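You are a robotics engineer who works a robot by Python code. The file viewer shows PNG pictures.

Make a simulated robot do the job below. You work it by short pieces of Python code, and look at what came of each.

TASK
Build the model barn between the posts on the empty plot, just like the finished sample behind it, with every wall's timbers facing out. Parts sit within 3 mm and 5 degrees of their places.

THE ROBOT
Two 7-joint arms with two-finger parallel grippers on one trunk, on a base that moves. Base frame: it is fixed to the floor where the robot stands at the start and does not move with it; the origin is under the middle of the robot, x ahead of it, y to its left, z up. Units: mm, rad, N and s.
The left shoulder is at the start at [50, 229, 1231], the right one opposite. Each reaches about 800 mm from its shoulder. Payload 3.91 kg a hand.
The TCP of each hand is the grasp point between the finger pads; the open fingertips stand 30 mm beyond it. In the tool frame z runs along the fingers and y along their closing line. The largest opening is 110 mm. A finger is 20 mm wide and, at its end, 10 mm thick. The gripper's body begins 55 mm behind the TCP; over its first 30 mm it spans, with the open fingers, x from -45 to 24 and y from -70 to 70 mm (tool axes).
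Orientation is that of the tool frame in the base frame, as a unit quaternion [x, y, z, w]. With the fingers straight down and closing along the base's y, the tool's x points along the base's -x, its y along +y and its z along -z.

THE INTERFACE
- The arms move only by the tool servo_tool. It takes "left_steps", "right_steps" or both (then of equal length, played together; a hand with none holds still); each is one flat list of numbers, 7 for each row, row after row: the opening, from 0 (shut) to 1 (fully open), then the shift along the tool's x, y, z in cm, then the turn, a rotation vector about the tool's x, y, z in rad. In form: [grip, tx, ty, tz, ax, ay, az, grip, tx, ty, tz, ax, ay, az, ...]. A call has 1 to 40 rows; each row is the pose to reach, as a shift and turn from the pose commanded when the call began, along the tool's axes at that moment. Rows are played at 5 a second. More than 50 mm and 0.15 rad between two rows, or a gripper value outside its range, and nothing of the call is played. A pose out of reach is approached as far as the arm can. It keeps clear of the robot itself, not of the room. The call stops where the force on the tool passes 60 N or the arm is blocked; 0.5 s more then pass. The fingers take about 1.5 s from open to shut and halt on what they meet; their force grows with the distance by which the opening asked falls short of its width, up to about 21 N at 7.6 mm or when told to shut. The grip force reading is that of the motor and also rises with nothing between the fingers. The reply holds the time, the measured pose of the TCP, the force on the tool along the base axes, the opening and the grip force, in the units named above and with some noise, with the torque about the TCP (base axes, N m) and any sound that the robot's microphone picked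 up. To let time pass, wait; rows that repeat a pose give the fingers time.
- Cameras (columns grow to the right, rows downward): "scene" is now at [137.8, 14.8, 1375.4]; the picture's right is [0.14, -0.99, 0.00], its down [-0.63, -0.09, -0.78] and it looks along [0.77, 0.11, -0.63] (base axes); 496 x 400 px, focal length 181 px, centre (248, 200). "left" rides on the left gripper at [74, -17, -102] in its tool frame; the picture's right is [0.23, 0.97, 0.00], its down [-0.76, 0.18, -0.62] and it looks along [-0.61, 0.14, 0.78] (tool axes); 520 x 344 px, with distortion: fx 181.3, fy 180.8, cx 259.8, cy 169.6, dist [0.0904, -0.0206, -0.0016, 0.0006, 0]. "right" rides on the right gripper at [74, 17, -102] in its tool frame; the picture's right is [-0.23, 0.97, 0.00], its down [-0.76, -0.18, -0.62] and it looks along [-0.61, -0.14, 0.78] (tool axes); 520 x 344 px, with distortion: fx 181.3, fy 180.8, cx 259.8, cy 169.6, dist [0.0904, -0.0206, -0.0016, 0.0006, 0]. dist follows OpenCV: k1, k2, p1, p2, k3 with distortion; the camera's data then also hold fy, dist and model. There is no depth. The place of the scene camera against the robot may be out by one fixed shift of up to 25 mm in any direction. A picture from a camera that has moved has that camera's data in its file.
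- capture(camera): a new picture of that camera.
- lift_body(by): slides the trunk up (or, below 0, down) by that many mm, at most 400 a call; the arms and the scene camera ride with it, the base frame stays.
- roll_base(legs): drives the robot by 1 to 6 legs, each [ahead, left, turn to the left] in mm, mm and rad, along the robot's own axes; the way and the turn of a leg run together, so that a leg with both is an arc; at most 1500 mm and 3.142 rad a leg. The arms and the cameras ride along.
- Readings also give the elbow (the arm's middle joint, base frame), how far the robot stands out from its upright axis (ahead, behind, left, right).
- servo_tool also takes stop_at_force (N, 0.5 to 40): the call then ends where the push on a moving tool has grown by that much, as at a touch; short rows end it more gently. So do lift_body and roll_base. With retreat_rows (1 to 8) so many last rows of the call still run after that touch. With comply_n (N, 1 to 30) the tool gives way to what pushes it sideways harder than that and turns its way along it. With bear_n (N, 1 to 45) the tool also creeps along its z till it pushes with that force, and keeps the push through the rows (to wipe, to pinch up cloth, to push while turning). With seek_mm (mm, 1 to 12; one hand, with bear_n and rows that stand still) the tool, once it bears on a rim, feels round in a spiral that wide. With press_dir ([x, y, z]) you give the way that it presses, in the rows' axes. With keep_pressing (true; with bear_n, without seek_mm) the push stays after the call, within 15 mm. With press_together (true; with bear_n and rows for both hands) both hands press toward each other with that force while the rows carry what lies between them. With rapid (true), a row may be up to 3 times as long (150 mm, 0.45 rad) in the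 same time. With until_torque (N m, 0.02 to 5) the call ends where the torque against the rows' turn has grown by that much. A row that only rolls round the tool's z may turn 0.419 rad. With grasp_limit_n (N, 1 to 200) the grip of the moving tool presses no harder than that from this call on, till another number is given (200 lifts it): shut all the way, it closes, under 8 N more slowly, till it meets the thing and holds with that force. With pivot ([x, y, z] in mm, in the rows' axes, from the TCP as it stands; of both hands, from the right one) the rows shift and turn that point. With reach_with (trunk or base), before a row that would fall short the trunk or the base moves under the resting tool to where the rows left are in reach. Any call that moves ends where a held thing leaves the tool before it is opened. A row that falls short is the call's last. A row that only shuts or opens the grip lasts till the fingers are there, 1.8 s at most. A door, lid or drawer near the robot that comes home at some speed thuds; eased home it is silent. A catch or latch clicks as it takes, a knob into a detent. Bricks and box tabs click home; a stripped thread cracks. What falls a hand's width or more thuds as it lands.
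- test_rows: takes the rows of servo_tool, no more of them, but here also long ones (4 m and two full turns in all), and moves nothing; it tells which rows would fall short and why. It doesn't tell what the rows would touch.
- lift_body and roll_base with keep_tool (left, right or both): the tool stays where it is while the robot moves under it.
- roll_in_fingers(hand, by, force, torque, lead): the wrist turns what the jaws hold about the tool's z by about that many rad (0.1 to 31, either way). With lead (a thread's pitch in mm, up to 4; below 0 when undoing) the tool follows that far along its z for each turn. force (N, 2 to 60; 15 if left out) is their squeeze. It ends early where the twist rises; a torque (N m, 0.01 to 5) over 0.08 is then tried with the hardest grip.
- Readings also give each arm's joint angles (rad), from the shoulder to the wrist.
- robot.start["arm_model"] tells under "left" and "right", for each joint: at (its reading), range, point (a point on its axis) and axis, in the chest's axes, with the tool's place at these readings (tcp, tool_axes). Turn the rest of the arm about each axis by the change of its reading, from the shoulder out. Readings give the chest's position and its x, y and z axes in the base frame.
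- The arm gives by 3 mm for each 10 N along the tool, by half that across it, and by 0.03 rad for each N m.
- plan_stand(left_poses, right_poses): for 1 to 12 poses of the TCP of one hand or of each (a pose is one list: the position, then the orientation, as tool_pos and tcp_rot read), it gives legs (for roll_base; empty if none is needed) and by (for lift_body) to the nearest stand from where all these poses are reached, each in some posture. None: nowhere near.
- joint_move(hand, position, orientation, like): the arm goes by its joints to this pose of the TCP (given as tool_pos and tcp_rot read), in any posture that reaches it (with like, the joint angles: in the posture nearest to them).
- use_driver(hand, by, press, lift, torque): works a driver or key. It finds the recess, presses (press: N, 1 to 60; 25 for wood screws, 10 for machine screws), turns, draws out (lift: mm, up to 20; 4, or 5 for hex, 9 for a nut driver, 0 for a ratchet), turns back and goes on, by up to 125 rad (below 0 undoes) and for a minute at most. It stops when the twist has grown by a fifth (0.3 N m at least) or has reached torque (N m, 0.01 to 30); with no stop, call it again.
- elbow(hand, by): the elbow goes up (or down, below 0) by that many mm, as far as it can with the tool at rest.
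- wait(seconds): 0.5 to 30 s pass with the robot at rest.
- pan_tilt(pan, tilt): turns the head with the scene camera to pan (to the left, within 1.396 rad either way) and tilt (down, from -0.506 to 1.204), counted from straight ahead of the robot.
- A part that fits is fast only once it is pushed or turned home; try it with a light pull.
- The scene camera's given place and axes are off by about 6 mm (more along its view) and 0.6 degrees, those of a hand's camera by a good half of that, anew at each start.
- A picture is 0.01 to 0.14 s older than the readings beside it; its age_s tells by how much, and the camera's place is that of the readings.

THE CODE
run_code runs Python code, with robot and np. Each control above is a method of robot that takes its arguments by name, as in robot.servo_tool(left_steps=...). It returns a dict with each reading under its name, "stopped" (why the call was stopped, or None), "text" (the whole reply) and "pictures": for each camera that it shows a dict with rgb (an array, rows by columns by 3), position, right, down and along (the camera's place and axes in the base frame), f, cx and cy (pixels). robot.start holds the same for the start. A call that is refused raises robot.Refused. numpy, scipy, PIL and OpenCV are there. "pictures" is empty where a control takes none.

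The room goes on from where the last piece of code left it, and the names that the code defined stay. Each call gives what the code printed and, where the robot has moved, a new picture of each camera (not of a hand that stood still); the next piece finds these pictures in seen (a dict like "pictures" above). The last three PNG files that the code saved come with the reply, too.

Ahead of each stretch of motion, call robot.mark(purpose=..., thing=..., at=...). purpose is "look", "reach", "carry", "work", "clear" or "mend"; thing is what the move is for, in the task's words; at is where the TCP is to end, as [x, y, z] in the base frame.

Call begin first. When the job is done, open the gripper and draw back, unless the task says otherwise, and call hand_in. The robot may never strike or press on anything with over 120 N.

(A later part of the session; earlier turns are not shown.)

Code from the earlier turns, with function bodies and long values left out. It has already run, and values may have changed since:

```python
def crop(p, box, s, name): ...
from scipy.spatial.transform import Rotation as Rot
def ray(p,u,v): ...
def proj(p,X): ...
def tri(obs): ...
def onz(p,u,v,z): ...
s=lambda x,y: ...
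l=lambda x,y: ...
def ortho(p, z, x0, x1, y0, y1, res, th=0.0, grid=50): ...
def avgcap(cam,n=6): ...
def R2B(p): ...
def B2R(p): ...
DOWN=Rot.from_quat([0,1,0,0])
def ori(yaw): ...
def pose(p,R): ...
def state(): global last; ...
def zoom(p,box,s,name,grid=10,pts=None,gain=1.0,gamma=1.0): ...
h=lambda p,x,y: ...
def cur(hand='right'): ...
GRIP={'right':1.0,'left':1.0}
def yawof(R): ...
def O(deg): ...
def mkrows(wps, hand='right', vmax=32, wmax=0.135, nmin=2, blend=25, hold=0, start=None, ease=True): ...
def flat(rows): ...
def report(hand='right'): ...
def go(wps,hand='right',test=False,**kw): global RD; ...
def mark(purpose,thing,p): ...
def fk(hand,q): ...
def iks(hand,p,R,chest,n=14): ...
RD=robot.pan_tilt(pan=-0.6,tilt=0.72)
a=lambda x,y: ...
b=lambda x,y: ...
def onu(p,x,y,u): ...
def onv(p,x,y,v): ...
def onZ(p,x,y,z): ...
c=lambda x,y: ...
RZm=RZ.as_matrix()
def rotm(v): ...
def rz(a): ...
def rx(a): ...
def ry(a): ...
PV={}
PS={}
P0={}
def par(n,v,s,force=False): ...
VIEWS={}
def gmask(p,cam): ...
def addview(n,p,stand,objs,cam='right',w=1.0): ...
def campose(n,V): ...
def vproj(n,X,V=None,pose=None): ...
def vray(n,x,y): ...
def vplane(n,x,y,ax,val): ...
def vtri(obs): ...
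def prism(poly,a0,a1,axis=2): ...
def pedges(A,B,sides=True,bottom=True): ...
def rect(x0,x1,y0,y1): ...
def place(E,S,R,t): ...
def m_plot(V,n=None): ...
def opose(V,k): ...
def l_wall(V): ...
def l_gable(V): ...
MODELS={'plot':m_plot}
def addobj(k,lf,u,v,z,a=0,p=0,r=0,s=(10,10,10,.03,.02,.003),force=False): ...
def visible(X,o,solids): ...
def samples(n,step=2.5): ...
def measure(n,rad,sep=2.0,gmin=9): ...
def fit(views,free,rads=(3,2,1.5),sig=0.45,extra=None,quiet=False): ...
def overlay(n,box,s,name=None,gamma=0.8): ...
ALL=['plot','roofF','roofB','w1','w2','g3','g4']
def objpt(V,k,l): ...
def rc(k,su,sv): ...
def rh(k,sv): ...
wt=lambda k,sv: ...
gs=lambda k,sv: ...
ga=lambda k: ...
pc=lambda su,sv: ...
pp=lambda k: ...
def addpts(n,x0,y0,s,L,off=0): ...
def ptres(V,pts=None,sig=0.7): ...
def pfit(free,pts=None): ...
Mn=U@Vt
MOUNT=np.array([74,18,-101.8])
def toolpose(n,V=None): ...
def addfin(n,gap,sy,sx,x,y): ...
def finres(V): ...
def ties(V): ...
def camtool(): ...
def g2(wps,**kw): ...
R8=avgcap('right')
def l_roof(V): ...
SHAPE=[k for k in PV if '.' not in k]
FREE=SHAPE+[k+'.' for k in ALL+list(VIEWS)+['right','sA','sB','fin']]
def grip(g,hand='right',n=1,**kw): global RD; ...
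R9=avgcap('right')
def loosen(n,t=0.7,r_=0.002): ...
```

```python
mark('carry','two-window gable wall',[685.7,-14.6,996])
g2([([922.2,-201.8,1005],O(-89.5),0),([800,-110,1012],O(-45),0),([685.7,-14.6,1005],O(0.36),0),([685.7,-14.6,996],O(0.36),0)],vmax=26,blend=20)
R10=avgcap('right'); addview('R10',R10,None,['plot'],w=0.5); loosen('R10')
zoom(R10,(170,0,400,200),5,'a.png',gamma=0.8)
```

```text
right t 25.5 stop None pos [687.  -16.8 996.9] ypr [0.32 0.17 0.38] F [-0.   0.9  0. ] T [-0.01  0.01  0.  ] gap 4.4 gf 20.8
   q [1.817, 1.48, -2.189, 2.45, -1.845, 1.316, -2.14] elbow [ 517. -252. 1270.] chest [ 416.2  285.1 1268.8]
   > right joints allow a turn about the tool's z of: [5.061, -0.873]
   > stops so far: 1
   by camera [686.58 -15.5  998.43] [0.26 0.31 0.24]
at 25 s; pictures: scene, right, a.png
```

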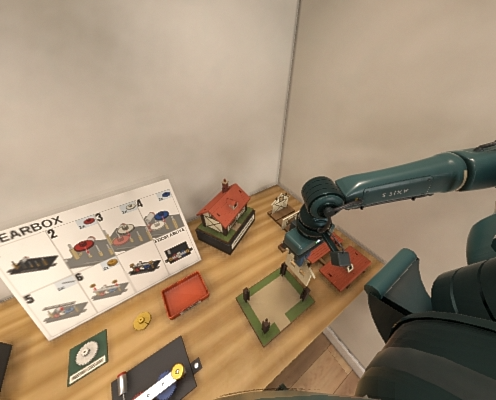

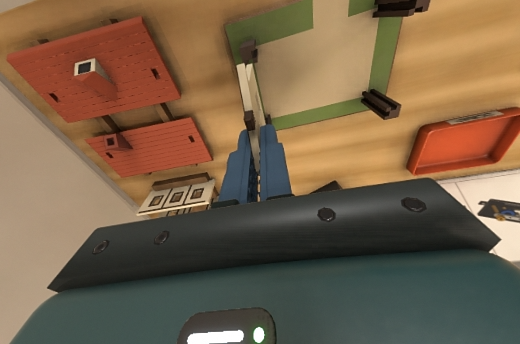

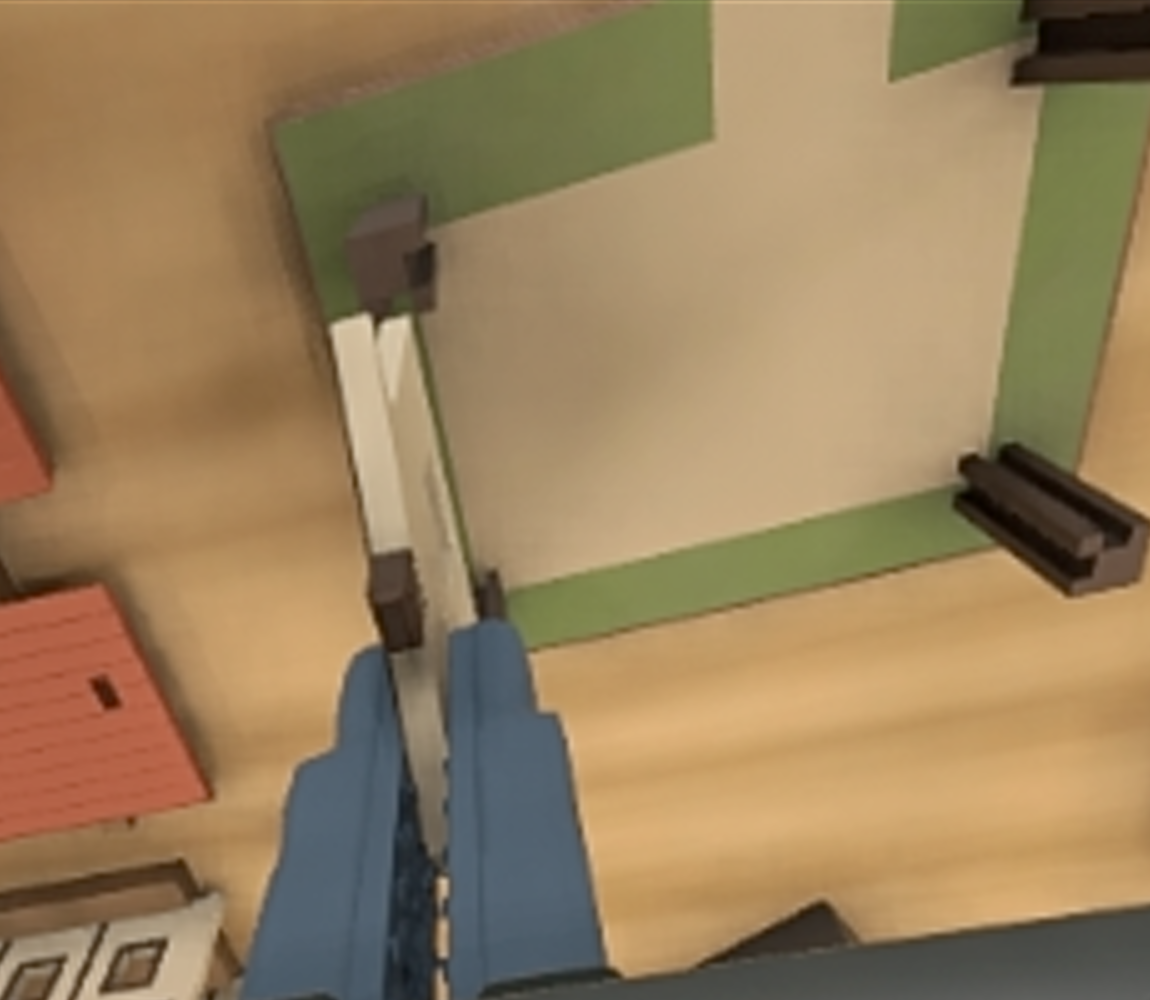

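```python
DM=DOWN.as_matrix()
def heldpose(V,k,n):
    Rt,t=toolpose(n,V); Ru=Rt@DM.T; R,p=opose(V,k); return Ru@R,Ru@p+t
def addheld(k,lf,x,y,z,a,p=0,r=0,s=(2,.3,2,.004,.004,.01)):
    for nm,x_,s_ in zip('uvzapr',(x,y,z,a,p,r),s): par(k+'.'+nm,x_,s_,True)
    MODELS[k]=lambda V,n,k=k,lf=lf: place(*lf(V),*heldpose(V,k,n))
def inhand(k,n):
    Rt,t=toolpose(n); Ru=Rt@DM.T; R,p=opose(PV,k); Rr=Ru.T@R
    return Ru.T@(p-t),Rot.from_matrix(Rr).as_euler('ZYX')
dz=8.4
for k in ('wallH','gabH','gabHs','gabHa','pegZ'): PV[k]+=dz; P0[k]=PV[k]
for k in ('w1','w2','g3','g4'): PV[k+'.z']-=dz; P0[k+'.z']=PV[k+'.z']
MODELS['rack']=lambda V,n=None:(np.zeros((0,2,3)),[np.concatenate(prism(rect(815,986,-262,-145),820,832.4))])
for n in VIEWS:
    if 'w1' in VIEWS[n]['objs']: VIEWS[n]['objs']=VIEWS[n]['objs']+['rack']
_samples=samples
def samples(n,step=2.5):
    v=VIEWS[n]; ms={k:MODELS[k](PV,n) for k in v['objs']}; sol=[s_ for m in ms.values() for s_ in m[1]]; o,R=campose(n,PV); out=[]
    for k,(E,_) in ms.items():
        if len(E)==0: continue
        A=vproj(n,E[:,0]);B=vproj(n,E[:,1]); ln=np.linalg.norm(A-B,axis=1).clip(0,400); I=[];Tt=[]
        for i,l_ in enumerate(ln):
            if l_<2.5: continue
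            m=max(1,int((l_-2)/step)); I+=[i]*m; Tt+=list((1+(np.arange(m)+.5)/m*(l_-2))/l_)
        if not I: continue
        I=np.array(I);Tt=np.array(Tt); X=E[I,0]+(E[I,1]-E[I,0])*Tt[:,None]; uv=vproj(n,X); H_,W_=v['mask'].shape
        ok=(uv[:,0]>3)&(uv[:,0]<W_-4)&(uv[:,1]>2)&(uv[:,1]<H_-4)&(((X-o)@R[:,2])>10)
        ok[ok]=~v['mask'][uv[ok,1].round().astype(int),uv[ok,0].round().astype(int)]
        if ok.any(): ok[ok]=visible(X[ok],o,sol)
        d=E[I,1]-E[I,0]; d/=np.linalg.norm(d,axis=1)[:,None]+1e-9; tg=vproj(n,X+0.1*d)-uv; tg/=np.linalg.norm(tg,axis=1)[:,None]+1e-12
        if ok.any(): out.append(dict(k=k,I=I[ok],T=Tt[ok],uv=uv[ok],tg=tg[ok]))
    return out
t_,e_=inhand('g3','R9'); print(t_,e_)
addheld('hG3',l_gable,t_[0],0,t_[2],np.pi/2,0,e_[2],s=(1,.5,4,.004,.004,.006))
VIEWS['R9']['objs']=['roofF','roofB','w1','w2','g4','rack','hG3']
VIEWS['R10']['objs']=['plot','roofF','roofB','w1','rack','hG3']
fit(['R10'],['R10.'],rads=(3,2,1.5),quiet=True)
for k in ('hu','hv'): par(k,{'hu':45,'hv':70}[k],0.1,True)
SHAPE=[k for k in PV if '.' not in k]
FREE=SHAPE+[k+'.' for k in ALL+list(VIEWS)+['right','sA','sB','fin','hG3']]
fit(list(VIEWS),FREE,rads=(1.8,1.3,1.3),extra=ties)
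def relplot(k,n):
    R,t=heldpose(PV,k,n); Z=rz(PV['plot.a']); return (Z.T@(t-[PV['plot.u'],PV['plot.v'],PV['plot.z']])).round(2), np.degrees(Rot.from_matrix(Z.T@R).as_euler('ZYX')).round(2)
print(toolpose('R10')[1], relplot('hG3','R10'))
overlay('R10',(200,20,300,140),9,'a.png'); zoom(R10,(225,30,275,90),18,'b.png',gamma=0.6); overlay('R10',(340,70,420,130),12,'c.png',gamma=0.6)
```

```text
[  0.95755482   0.55479429 -94.18293271] [ 1.57080563 -0.00509476  0.00304385]
points 721 rms 0.31
points 5359 rms 0.23
plot.u 685.72(0.49), plot.v 55.25(0.47), plot.z 829.29(0.94), plot.a 0.0054(0.0017), hu 44.9585(0.0704), hv 69.9860(0.0842), postH 62.55(0.36), postA 6.90(0.06), grooveW 5.63(0.21), grooveB 3.01(0.19), plU 68.94(0.16), plV 95.55(0.16), flU 45.16(0.11), flV 70.18(0.15), pa 1.91(0.24), pb 38.00(0.27), wallL 66.60(0.25), wallH 61.00(0.92), T 5.05(0.05), gabL 41.10(0.32), gabH 61.43(1.10), gabW 51.81(0.32), gabHs 61.12(1.04), gabHa 101.66(1.02), pegY 25.84(0.24), pegW 6.36(0.32), pegZ 90.95(1.03), pegT 4.61(0.25), rfV 85.01(0.18), rfT 6.24(0.11), hoX 8.62(0.21), hoL 10.72(0.38), hoY 70.05(0.19), hoW 6.22(0.24), roofF.u 633.66(0.47), roofF.v -205.10(0.50), roofF.z 839.70(0.94), roofF.a 0.0062(0.0019), roofF.p 0.0045(0.0015), roofF.r -0.0007(0.0014), roofB.u 741.64(0.45), roofB.v -204.33(0.49), roofB.z 840.00(0.92), roofB.a 3.1474(0.0020), roofB.p 0.0040(0.0016), roofB.r -0.0003(0.0015), w1.u 832.24(0.54), w1.v -203.79(0.51), w1.z 825.32(1.24), w1.a 0.0071(0.0024), w1.p 0.0009(0.0069), w1.r -0.0011(0.0021), w2.u 877.08(0.56), w2.v -203.53(0.56), w2.z 825.33(1.25), w2.a 0.0058(0.0025), w2.p 0.0011(0.0070), w2.r -0.0002(0.0026), g3.u 922.08(0.52), g3.v -203.01(0.63), g3.z 825.35(1.25), g3.a 0.0059(0.0034), g3.p -0.0004(0.0040), g3.r 0.0002(0.0028), g4.u 967.23(0.53), g4.v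 -202.76(0.66), g4.z 825.28(1.25), g4.a 0.0066(0.0025), g4.p -0.0036(0.0031), g4.r 0.0004(0.0028), sA.tx -0.28(0.93), sA.ty -0.21(0.94), sA.tz 0.12(0.38), sA.rz -0.0016(0.0020), right.tx -0.14(0.23), right.rx -0.0043(0.0011), right.ty 1.05(0.53), right.ry -0.0016(0.0013), right.tz 7.84(0.75), right.rz -0.0019(0.0012), right.f -0.06(0.24), sB.tx -0.28(0.69), sB.ty 0.18(0.69), sB.tz 0.01(0.35), sB.rz -0.0001(0.0013), rfS 5.05(0.10), fin.z 29.35(0.66), fin.x 9.65(0.08), fin.g 0.86(0.16), fin.x0 0.11(0.34), rfE 36.42(0.17), hG3.u 0.79(0.55), hG3.v 0.02(0.25), hG3.z -93.10(1.55), hG3.a 1.5716(0.0033), hG3.p -0.0004(0.0027), hG3.r 0.0046(0.0051)
[686.73688499 -15.37303506 997.80633669] (array([  0.97, -70.13,  75.41]), array([90.04, -0.31,  0.53]))
at 25 s; pictures: a.png, b.png, c.png
```

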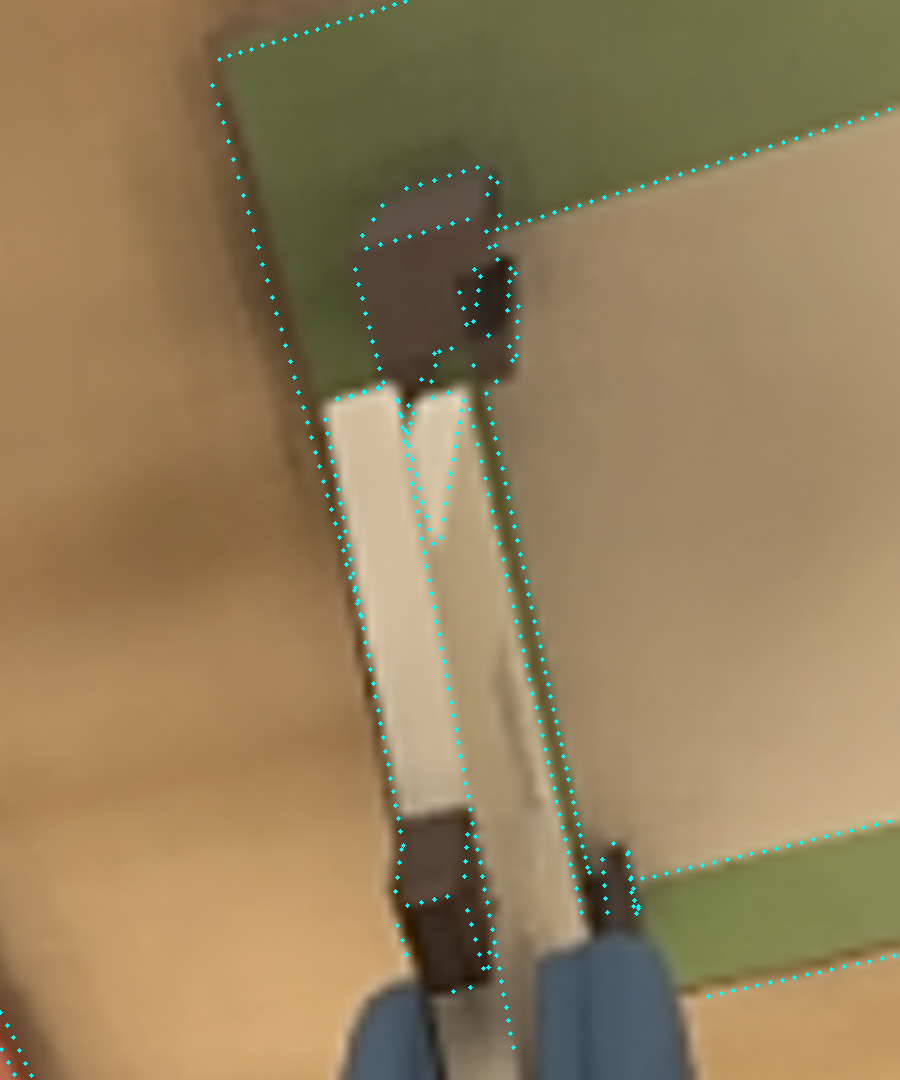

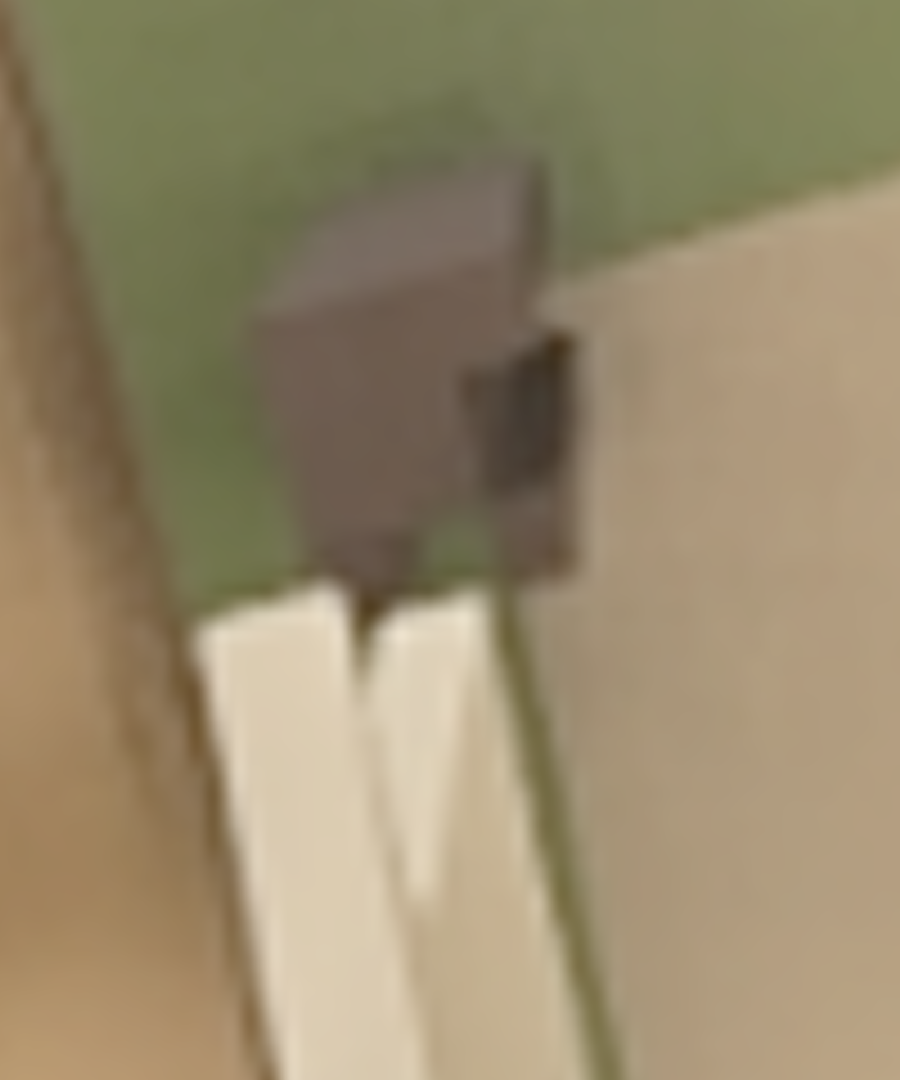

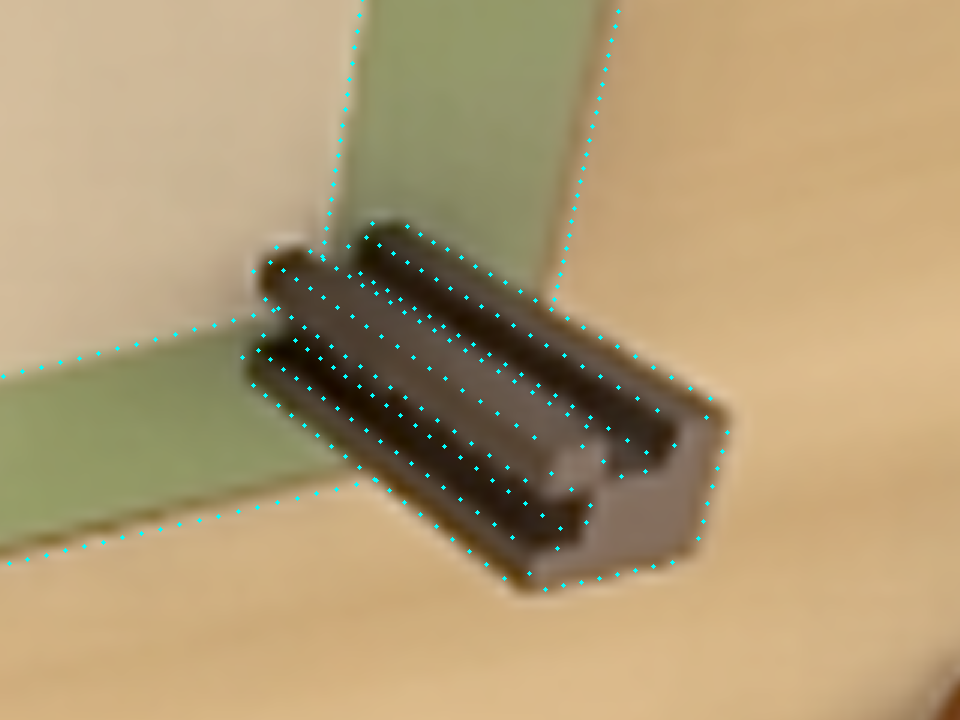

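```python
def vstart(n):
    R,t=toolpose(n); return t.copy(),Rot.from_matrix(RZm@R)
def toolfor(k,pl,Rl):
    # tool pose that puts held k at pl, Rl in the plot's frame
    Z=rz(PV['plot.a']); Ro=Z@Rl; po=Z@np.array(pl,float)+[PV['plot.u'],PV['plot.v'],PV['plot.z']]
    R,p=opose(PV,k); Ru=Ro@R.T; return po-Ru@p,Rot.from_matrix(RZm@Ru@DM)
NV=[10]
def look(objs,k=None,stand=None,n_=5,rads=(3,2,1.3),free=()):
    NV[0]+=1; n='R%d'%NV[0]; addview(n,avgcap('right',n_),stand,objs,w=0.5); loosen(n)
    fit([n],[n+'.']+list(free),rads=rads,quiet=not free)
    R,t=toolpose(n); print(n,'tool',t.round(2),yawof(Rot.from_matrix(RZm@R)),'corr',[round(PV[n+'.t'+a_],2) for a_ in 'xyz'])
    if k: print('  held in plot',*relplot(k,n))
    return n
p,R=toolfor('hG3',[0,-70,64.8],rz(np.pi/2)); print(p,yawof(R))
mark('carry','two-window gable wall',p)
go([(p,R,0)],start=vstart('R10'),vmax=6,nmin=3)
n=look(['plot','roofF','roofB','w1','rack','hG3'],'hG3')
overlay(n,(200,20,300,140),9,'a.png'); zoom(VIEWS[n]['p'],(225,30,275,90),18,'b.png',gamma=0.6)
```

```text
[684.89342863 -14.74284173 987.18998903] [ 0.26 -0.26 -0.02]
right t 26.4 stop None pos [685.4 -15.6 986.5] ypr [ 0.32 -0.34 -0.06] F [-0.5 -0.6  0.1] T [-0.03  0.01 -0.01] gap 4.4 gf 21.0
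   q [1.785, 1.47, -2.206, 2.443, -1.892, 1.285, -2.122] elbow [ 521. -250. 1268.] chest [ 416.1  285.2 1268.8]
   > right joints allow a turn about the tool's z of: [5.061, -0.873]
   > stops so far: 1
points 756 rms 0.28
R11 tool [686.08 -15.65 987.26] [ 0.29 -0.21  0.05] corr [-0.34, 0.52, 0.7]
  held in plot [  1.1  -70.81  64.86] [90.02 -0.07  0.05]
at 26 s; pictures: scene, right, a.png, b.png
```

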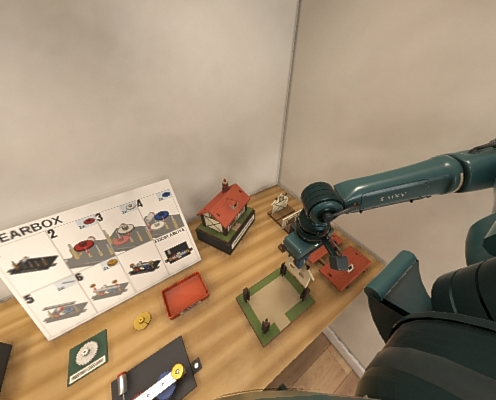

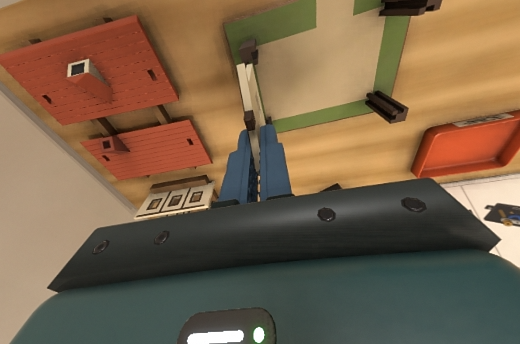

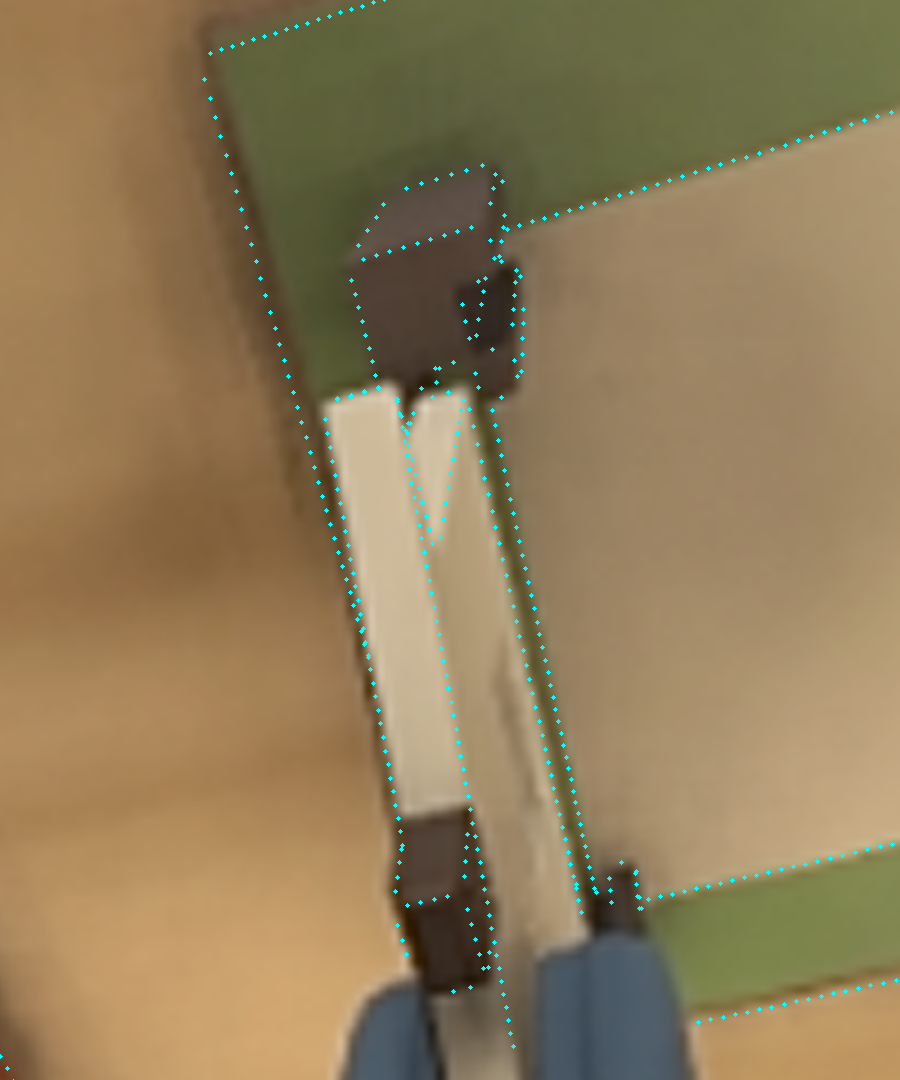

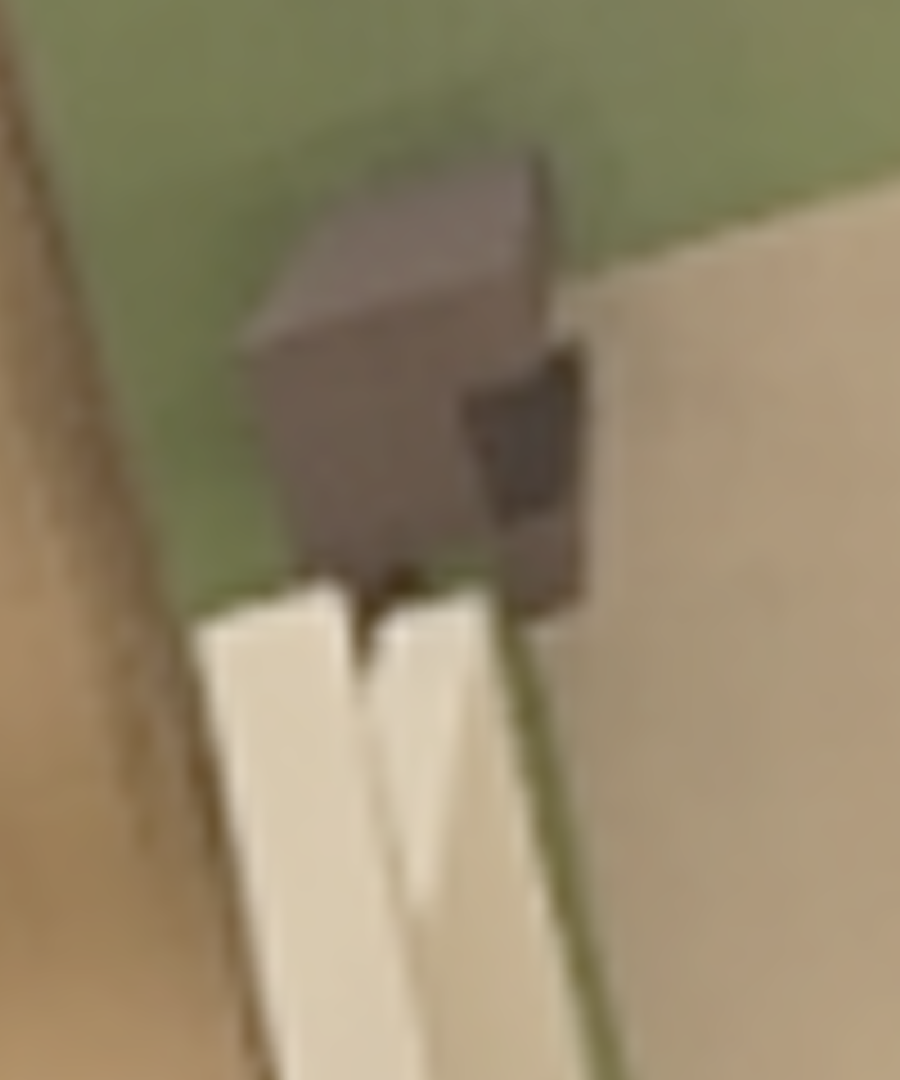

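```python
p,R=toolfor('hG3',[0,-70,63.8],rz(np.pi/2))
go([(p,R,0)],start=vstart(n),vmax=6,nmin=2)
n=look(['plot','roofF','roofB','w1','rack','hG3'],'hG3')
zoom(VIEWS[n]['p'],(225,30,275,90),18,'b.png',gamma=0.6)
```

```text
right t 27.0 stop None pos [683.9 -14.1 986.3] ypr [ 0.32 -0.23 -0.04] F [ 0.6 -0.4  1.1] T [ 0.02 -0.01  0.02] gap 4.4 gf 20.9
   q [1.78, 1.468, -2.21, 2.45, -1.901, 1.283, -2.112] elbow [ 520. -250. 1267.] chest [ 416.2  285.2 1268.8]
   > right joints allow a turn about the tool's z of: [5.061, -0.873]
   > stops so far: 1
points 738 rms 0.29
R12 tool [684.03 -14.28 986.12] [ 0.28 -0.2   0.02] corr [0.54, 0.86, -0.43]
  held in plot [ -0.96 -69.47  63.73] [90.01 -0.04  0.07]
at 27 s; pictures: scene, b.png
```

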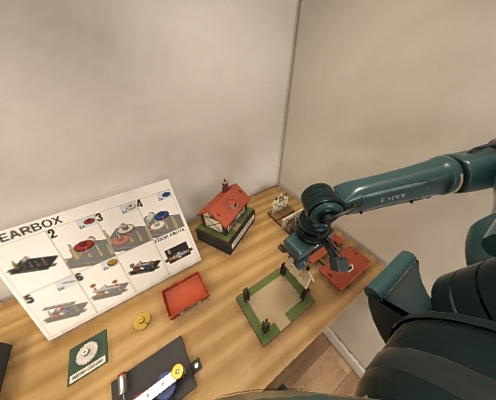

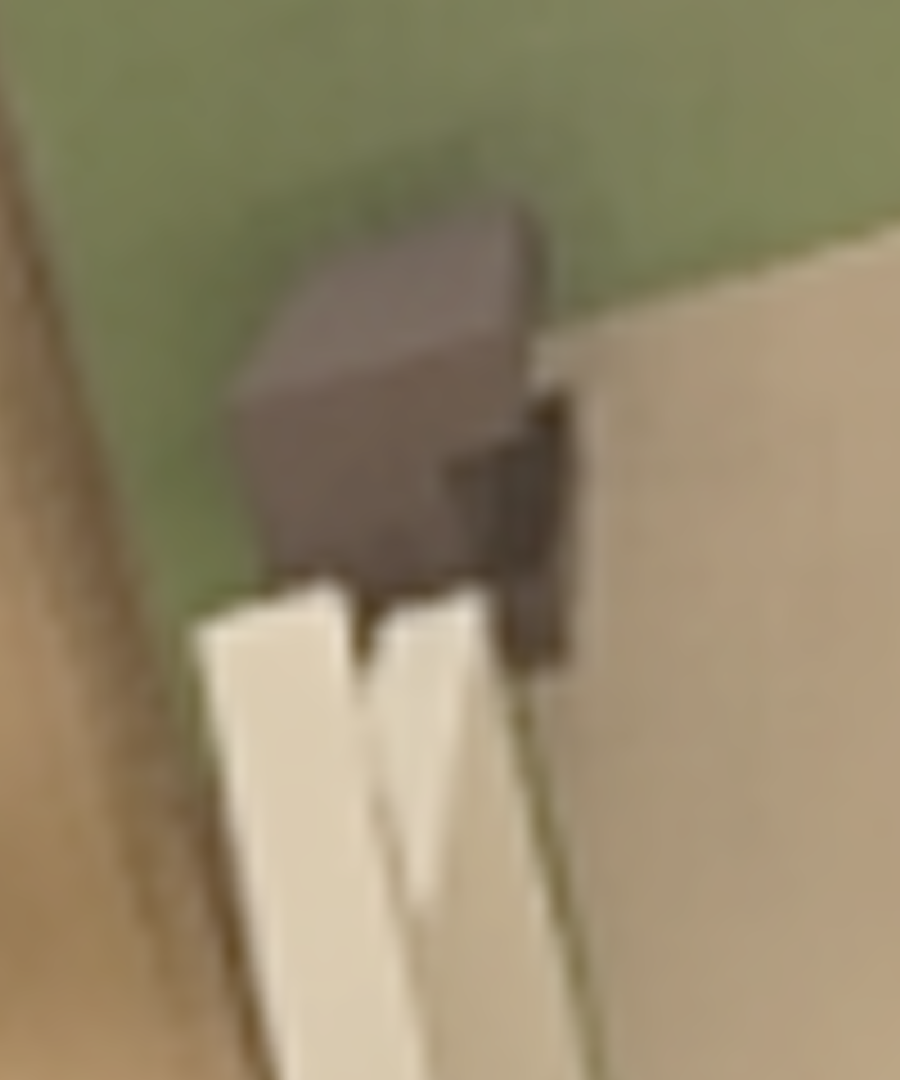

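```python
p,R=toolfor('hG3',[-0.15,-69.95,63.5],rz(np.pi/2))
go([(p,R,0)],start=vstart(n),vmax=6,nmin=1,hold=2)
n=look(['plot','roofF','roofB','w1','rack','hG3'],'hG3')
zoom(VIEWS[n]['p'],(225,30,275,90),18,'b.png',gamma=0.6)
```

```text
right t 27.9 stop None pos [684.4 -15.5 984.5] ypr [ 0.2  -0.53 -0.32] F [0.9 0.  0.1] T [ 0.03 -0.03  0.01] gap 4.4 gf 21.0
   q [1.777, 1.466, -2.21, 2.452, -1.913, 1.281, -2.107] elbow [ 520. -248. 1269.] chest [ 416.1  285.3 1268.8]
   > right joints allow a turn about the tool's z of: [5.061, -0.873]
   > stops so far: 1
points 734 rms 0.29
R13 tool [684.72 -14.63 985.4 ] [ 0.3  -0.61 -0.26] corr [0.51, 0.43, 0.12]
  held in plot [  0.39 -70.29  63.02] [90.04  0.25 -0.35]
at 28 s; pictures: scene, b.png
```

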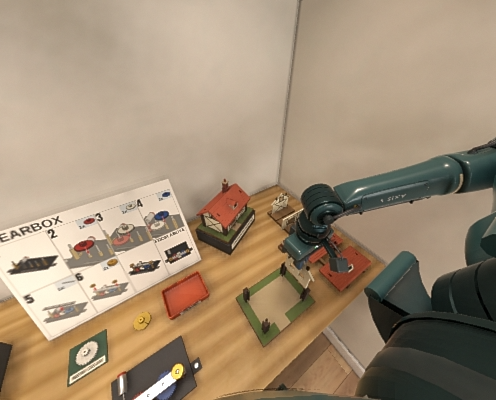

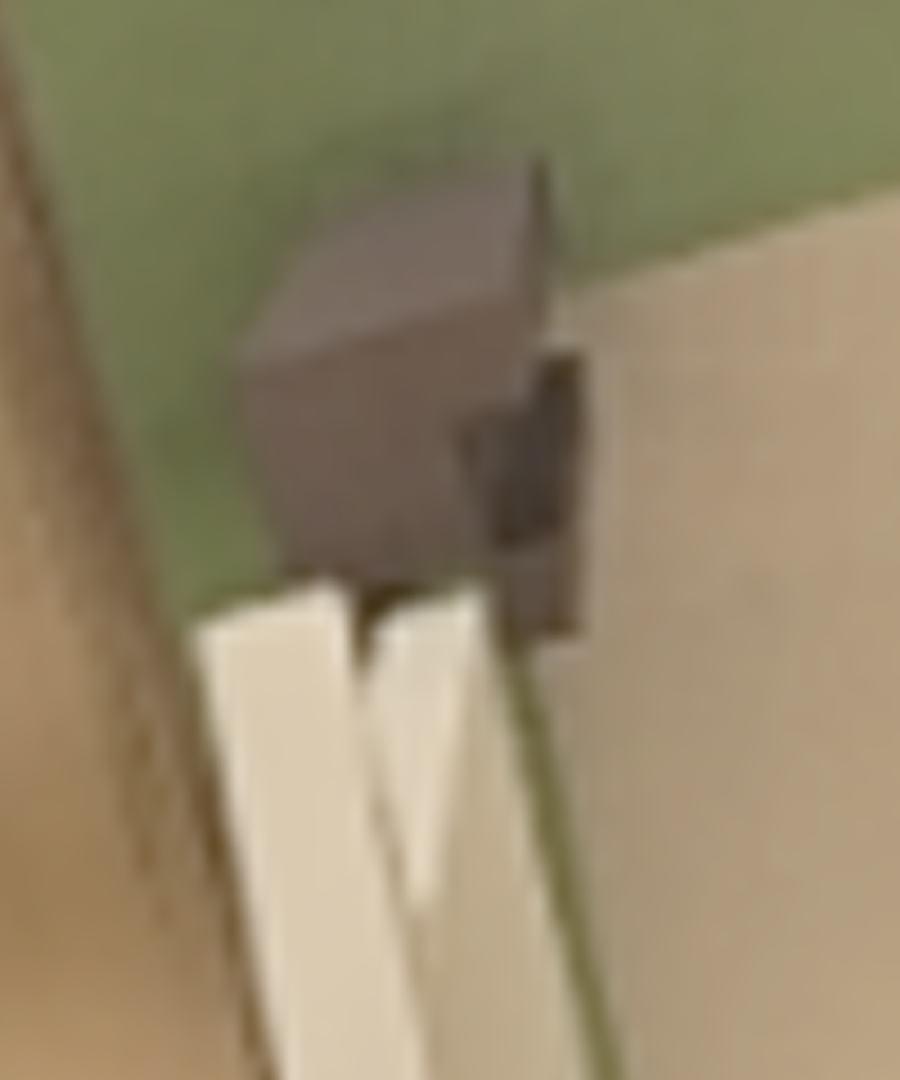

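```python
p,R=toolfor('hG3',[0.1,-70,54],rz(np.pi/2))
mark('carry','two-window gable wall',p)
go([(p,R,0)],start=vstart(n),vmax=2.0,ease=False,stop_at_force=4)
n=look(['plot','roofF','roofB','w1','rack','hG3'],'hG3')
zoom(VIEWS[n]['p'],(225,30,275,90),18,'b.png',gamma=0.6)
```

```text
right t 29.2 stop None pos [684.9 -14.4 976.8] ypr [ 0.21 -0.11 -0.02] F [-0.1 -0.2 -0.7] T [-0.04  0.04 -0.01] gap 4.4 gf 20.9
   q [1.752, 1.45, -2.22, 2.431, -1.927, 1.253, -2.105] elbow [ 525. -249. 1267.] chest [ 416.1  285.2 1268.8]
   > right joints allow a turn about the tool's z of: [5.061, -0.873]
   > stops so far: 1
points 750 rms 0.29
R14 tool [685.24 -14.83 976.42] [ 0.28 -0.14  0.01] corr [-0.68, 0.98, -0.46]
  held in plot [  0.15 -70.04  54.02] [90.01 -0.03  0.12]
at 29 s; pictures: scene, right, b.png
```

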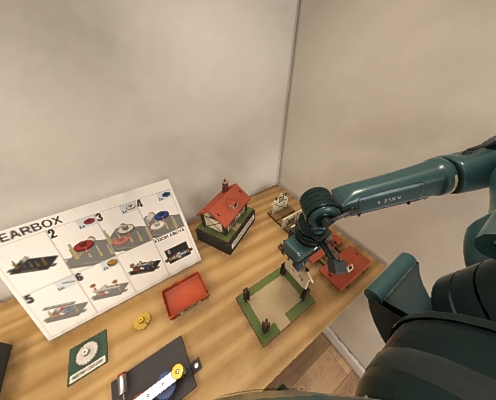

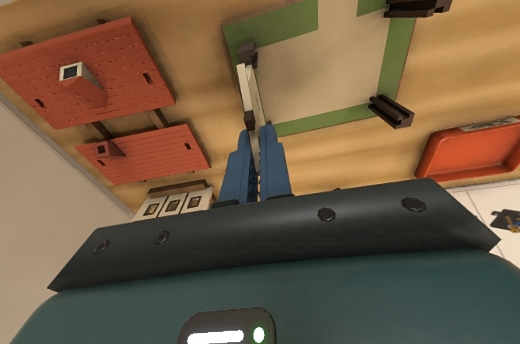

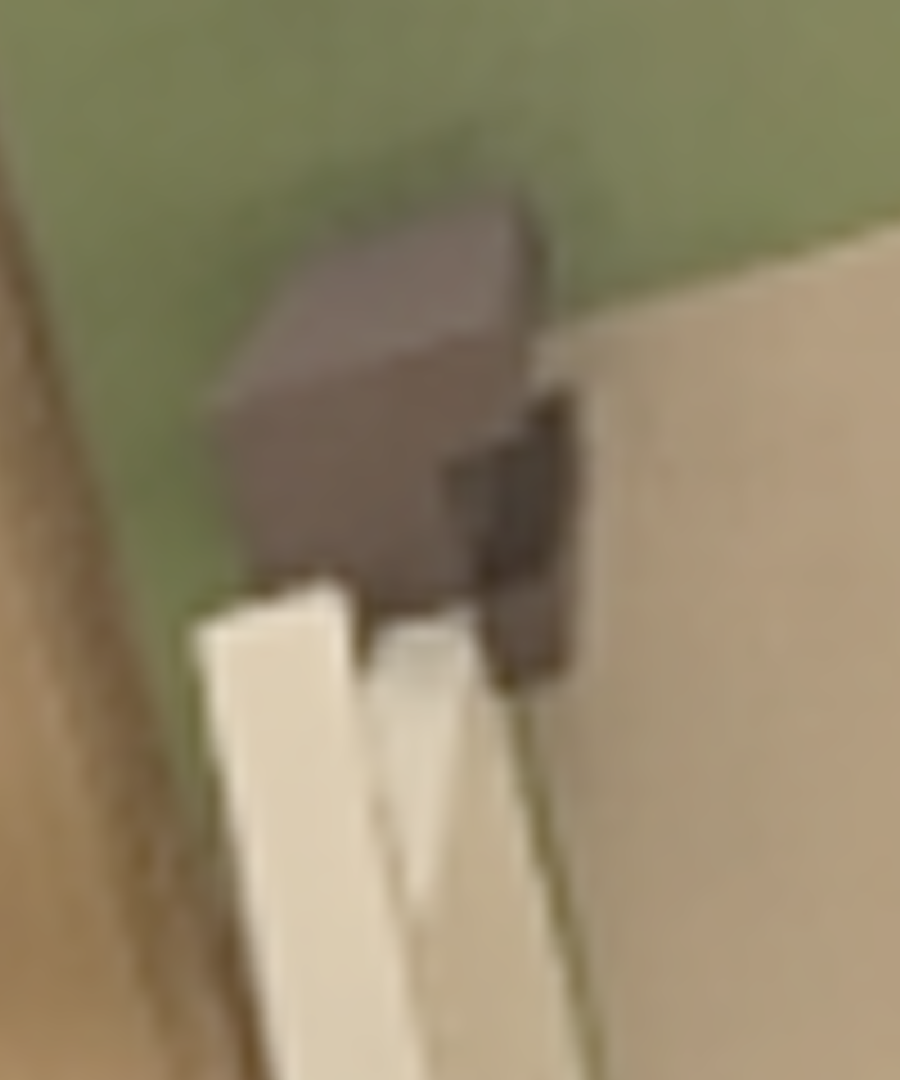

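```python
p,R=toolfor('hG3',[0.05,-70,-3],rz(np.pi/2))
mark('carry','two-window gable wall',p)
go([(p,R,0)],start=vstart(n),vmax=4.5,ease=False,stop_at_force=6)
n=look(['plot','roofF','roofB','w1','rack','hG3'],'hG3')
overlay(n,(170,0,470,200),4,'a.png')
```

```text
right t 32.5 stop stopped in row 13 (right hand): the force on the tool changed by as much as was asked; the commanded pose now lies on the row's line, as far along as the tool got pos [684.  -14.6 923.4] ypr [ 0.32 -0.09 -0.13] F [0.2 0.  0.1] T [-0.01 -0.01  0.02] gap 4.4 gf 21.0
   q [1.489, 1.372, -2.155, 2.335, -2.084, 1.121, -2.047] elbow [ 547. -242. 1253.] chest [ 415.3  285.  1270.1]
   > right joints allow a turn about the tool's z of: [5.061, -1.047]
   > stops so far: 1
   > stopped in row 13 (right hand): the force on the tool changed by as much as was asked; the commanded pose now lies on the row's line, as far along as the tool got
points 929 rms 0.34
R15 tool [685.21 -14.61 923.79] [ 0.27 -0.19 -0.06] corr [-0.76, 0.24, -0.37]
  held in plot [  0.2  -69.93   1.4 ] [90.01  0.04  0.07]
at 32 s; pictures: scene, right, a.png
```

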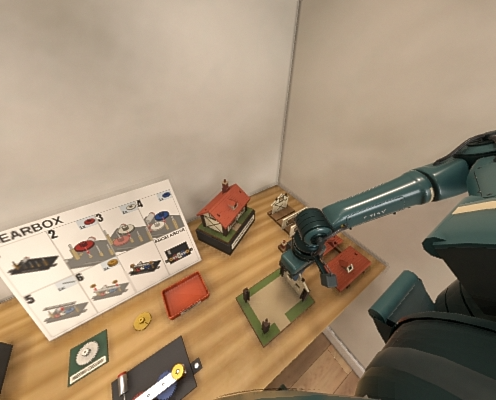

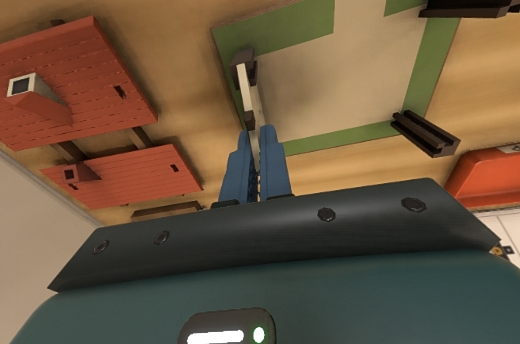

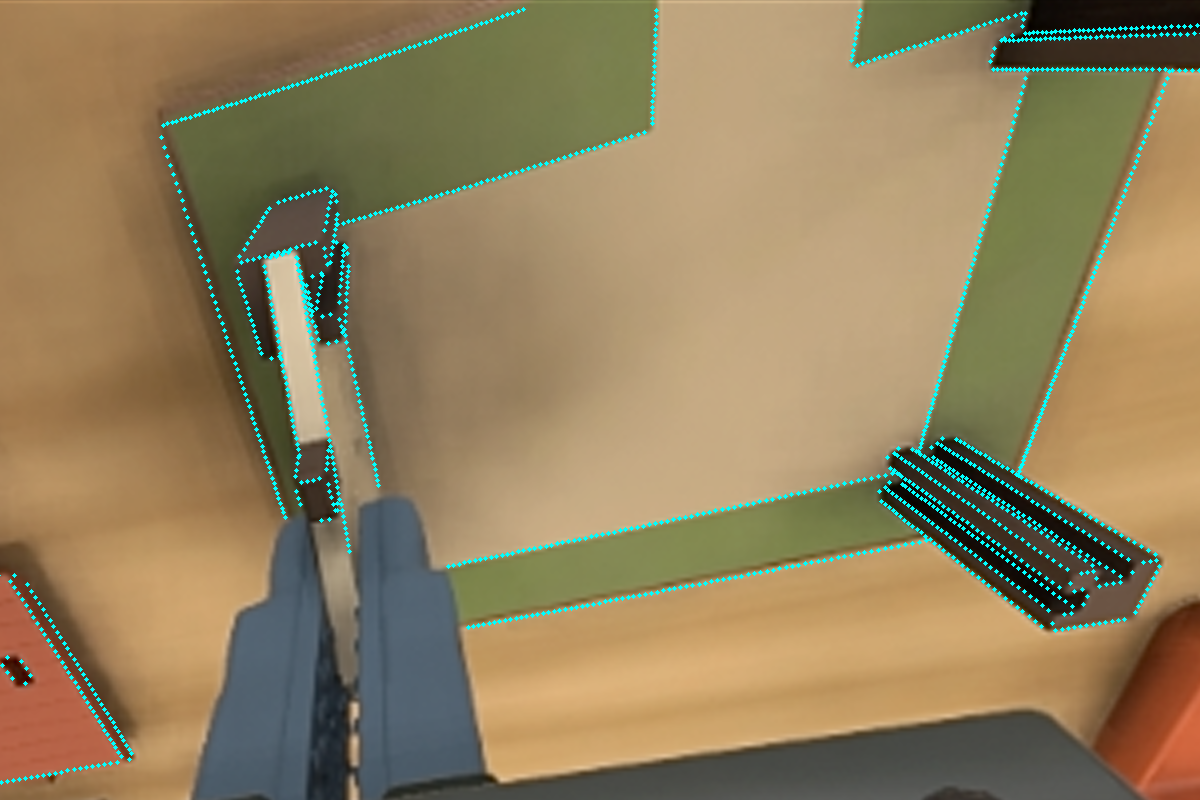

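```python
nG3=n
mark('clear','two-window gable wall',[685,-14.6,990])
grip(0.2)
st=vstart(n)
mark('reach','X-braced gable wall',[967,-202.8,968])
go([([685.2,-14.6,992],O(0.3),0.2),([850,-125,1005],O(-55),0.2),([967,-202.8,990],O(-89.6),0.2),([967,-202.8,968],O(-89.6),0.2)],start=st,vmax=30,blend=20)
n=look(['roofF','roofB','w1','w2','g4','rack'])
overlay(n,(60,0,380,200),4,'a.png')
```

```text
right t 33.0 stop None pos [684.  -14.6 923.4] ypr [ 0.32 -0.09 -0.13] F [ 0.7 -0.2  0.6] T [ 0.02 -0.02 -0.02] gap 22.3 gf 0.1
   q [1.489, 1.372, -2.155, 2.337, -2.084, 1.121, -2.046] elbow [ 547. -242. 1253.] chest [ 415.4  285.  1270.1]
   > right joints allow a turn about the tool's z of: [5.061, -1.047]
   > stops so far: 1
right t 37.1 stop None pos [ 964.9 -204.8  968.9] ypr [-89.53  -0.12   0.23] F [-0.2  0.5 -0.4] T [-0.02  0.03 -0.01] gap 22.3 gf 0.0
   q [1.482, 0.881, -1.869, 0.84, -1.356, 1.26, -1.639] elbow [ 679. -168. 1246.] chest [ 415.9  284.3 1272.5]
   > right joints allow a turn about the tool's z of: [4.712, -1.396]
   > stops so far: 1
points 542 rms 0.2
R16 tool [ 965.8  -203.51  969.67] [-89.6   -0.11   0.37] corr [-0.17, 0.2, 0.88]
at 37 s; pictures: scene, right, a.png
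```

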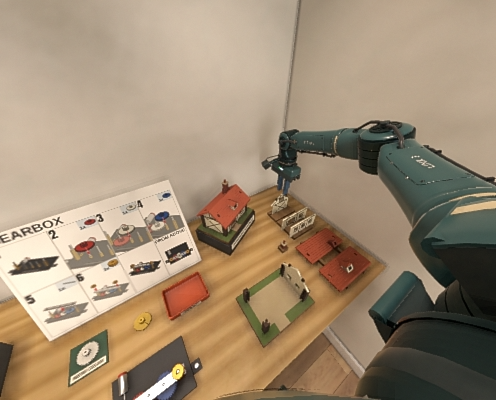

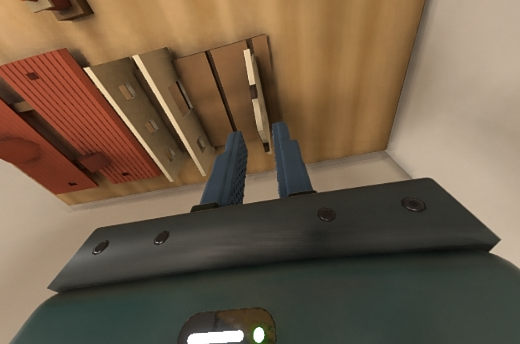

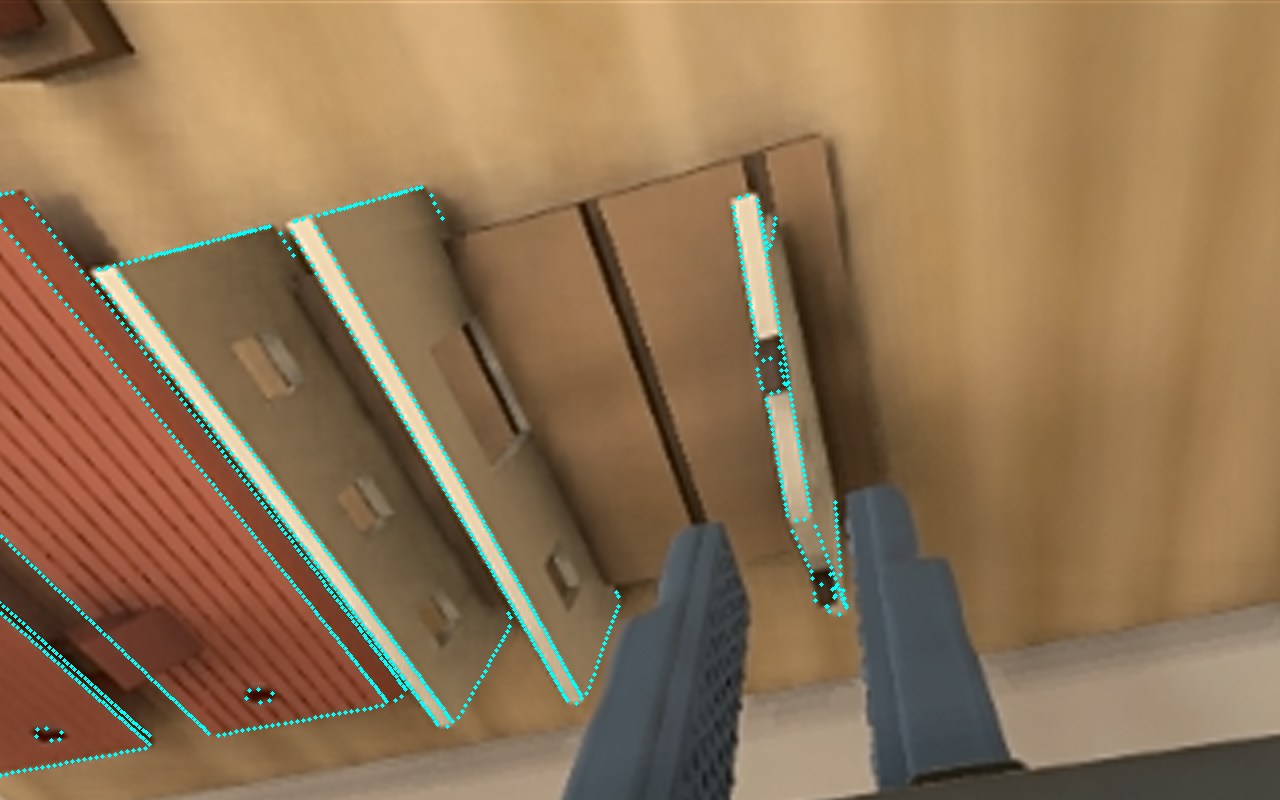

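```python
mark('reach','X-braced gable wall',[966.9,-202.8,918])
go([([966.9,-202.8,918],O(-89.6),0.17)],start=vstart(n),vmax=18)
grip(0.0)
n=look(['roofF','roofB','w1','w2','g4','rack'])
t_,e_=inhand('g4',n); print(t_,e_)
overlay(n,(150,20,350,200),5,'a.png')
go([([966.9,-202.8,1005],O(-89.6),0),([800,-70,1018],O(-125),0),([685.3,125.2,1012],O(-179.7),0),([685.3,125.2,992],O(-179.7),0),([685.3,125.2,922],O(-179.7),0)],start=vstart(n),test=True)
```

```text
right t 38.4 stop None pos [ 967.7 -202.1  917.2] ypr [-89.69  -0.17  -0.44] F [ 0.7 -0.4  0.6] T [0.02 0.03 0.01] gap 19.6 gf 0.2
   q [1.361, 0.808, -1.855, 0.723, -1.337, 1.171, -1.679] elbow [ 693. -153. 1216.] chest [ 416.   284.3 1272.5]
   > right joints allow a turn about the tool's z of: [4.712, -1.222]
   > stops so far: 1
right t 39.4 stop None pos [ 967.9 -202.3  917.3] ypr [-89.69  -0.01  -0.41] F [-0.6  0.8  0.3] T [ 0.    0.01 -0.07] gap 4.8 gf 20.8
   q [1.36, 0.805, -1.855, 0.716, -1.337, 1.175, -1.682] elbow [ 691. -154. 1219.] chest [ 415.9  284.3 1272.5]
   > right joints allow a turn about the tool's z of: [4.712, -1.222]
   > stops so far: 1
points 605 rms 0.22
R17 tool [ 967.04 -201.52  917.18] [-89.61  -0.02  -0.36] corr [0.68, 0.3, -0.18]
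[  0.66483204   0.14975853 -91.90751856] [ 1.57057783 -0.00327182  0.00670342]
23 rows: every row is in reach
at 39 s; pictures: scene, right, a.png
```

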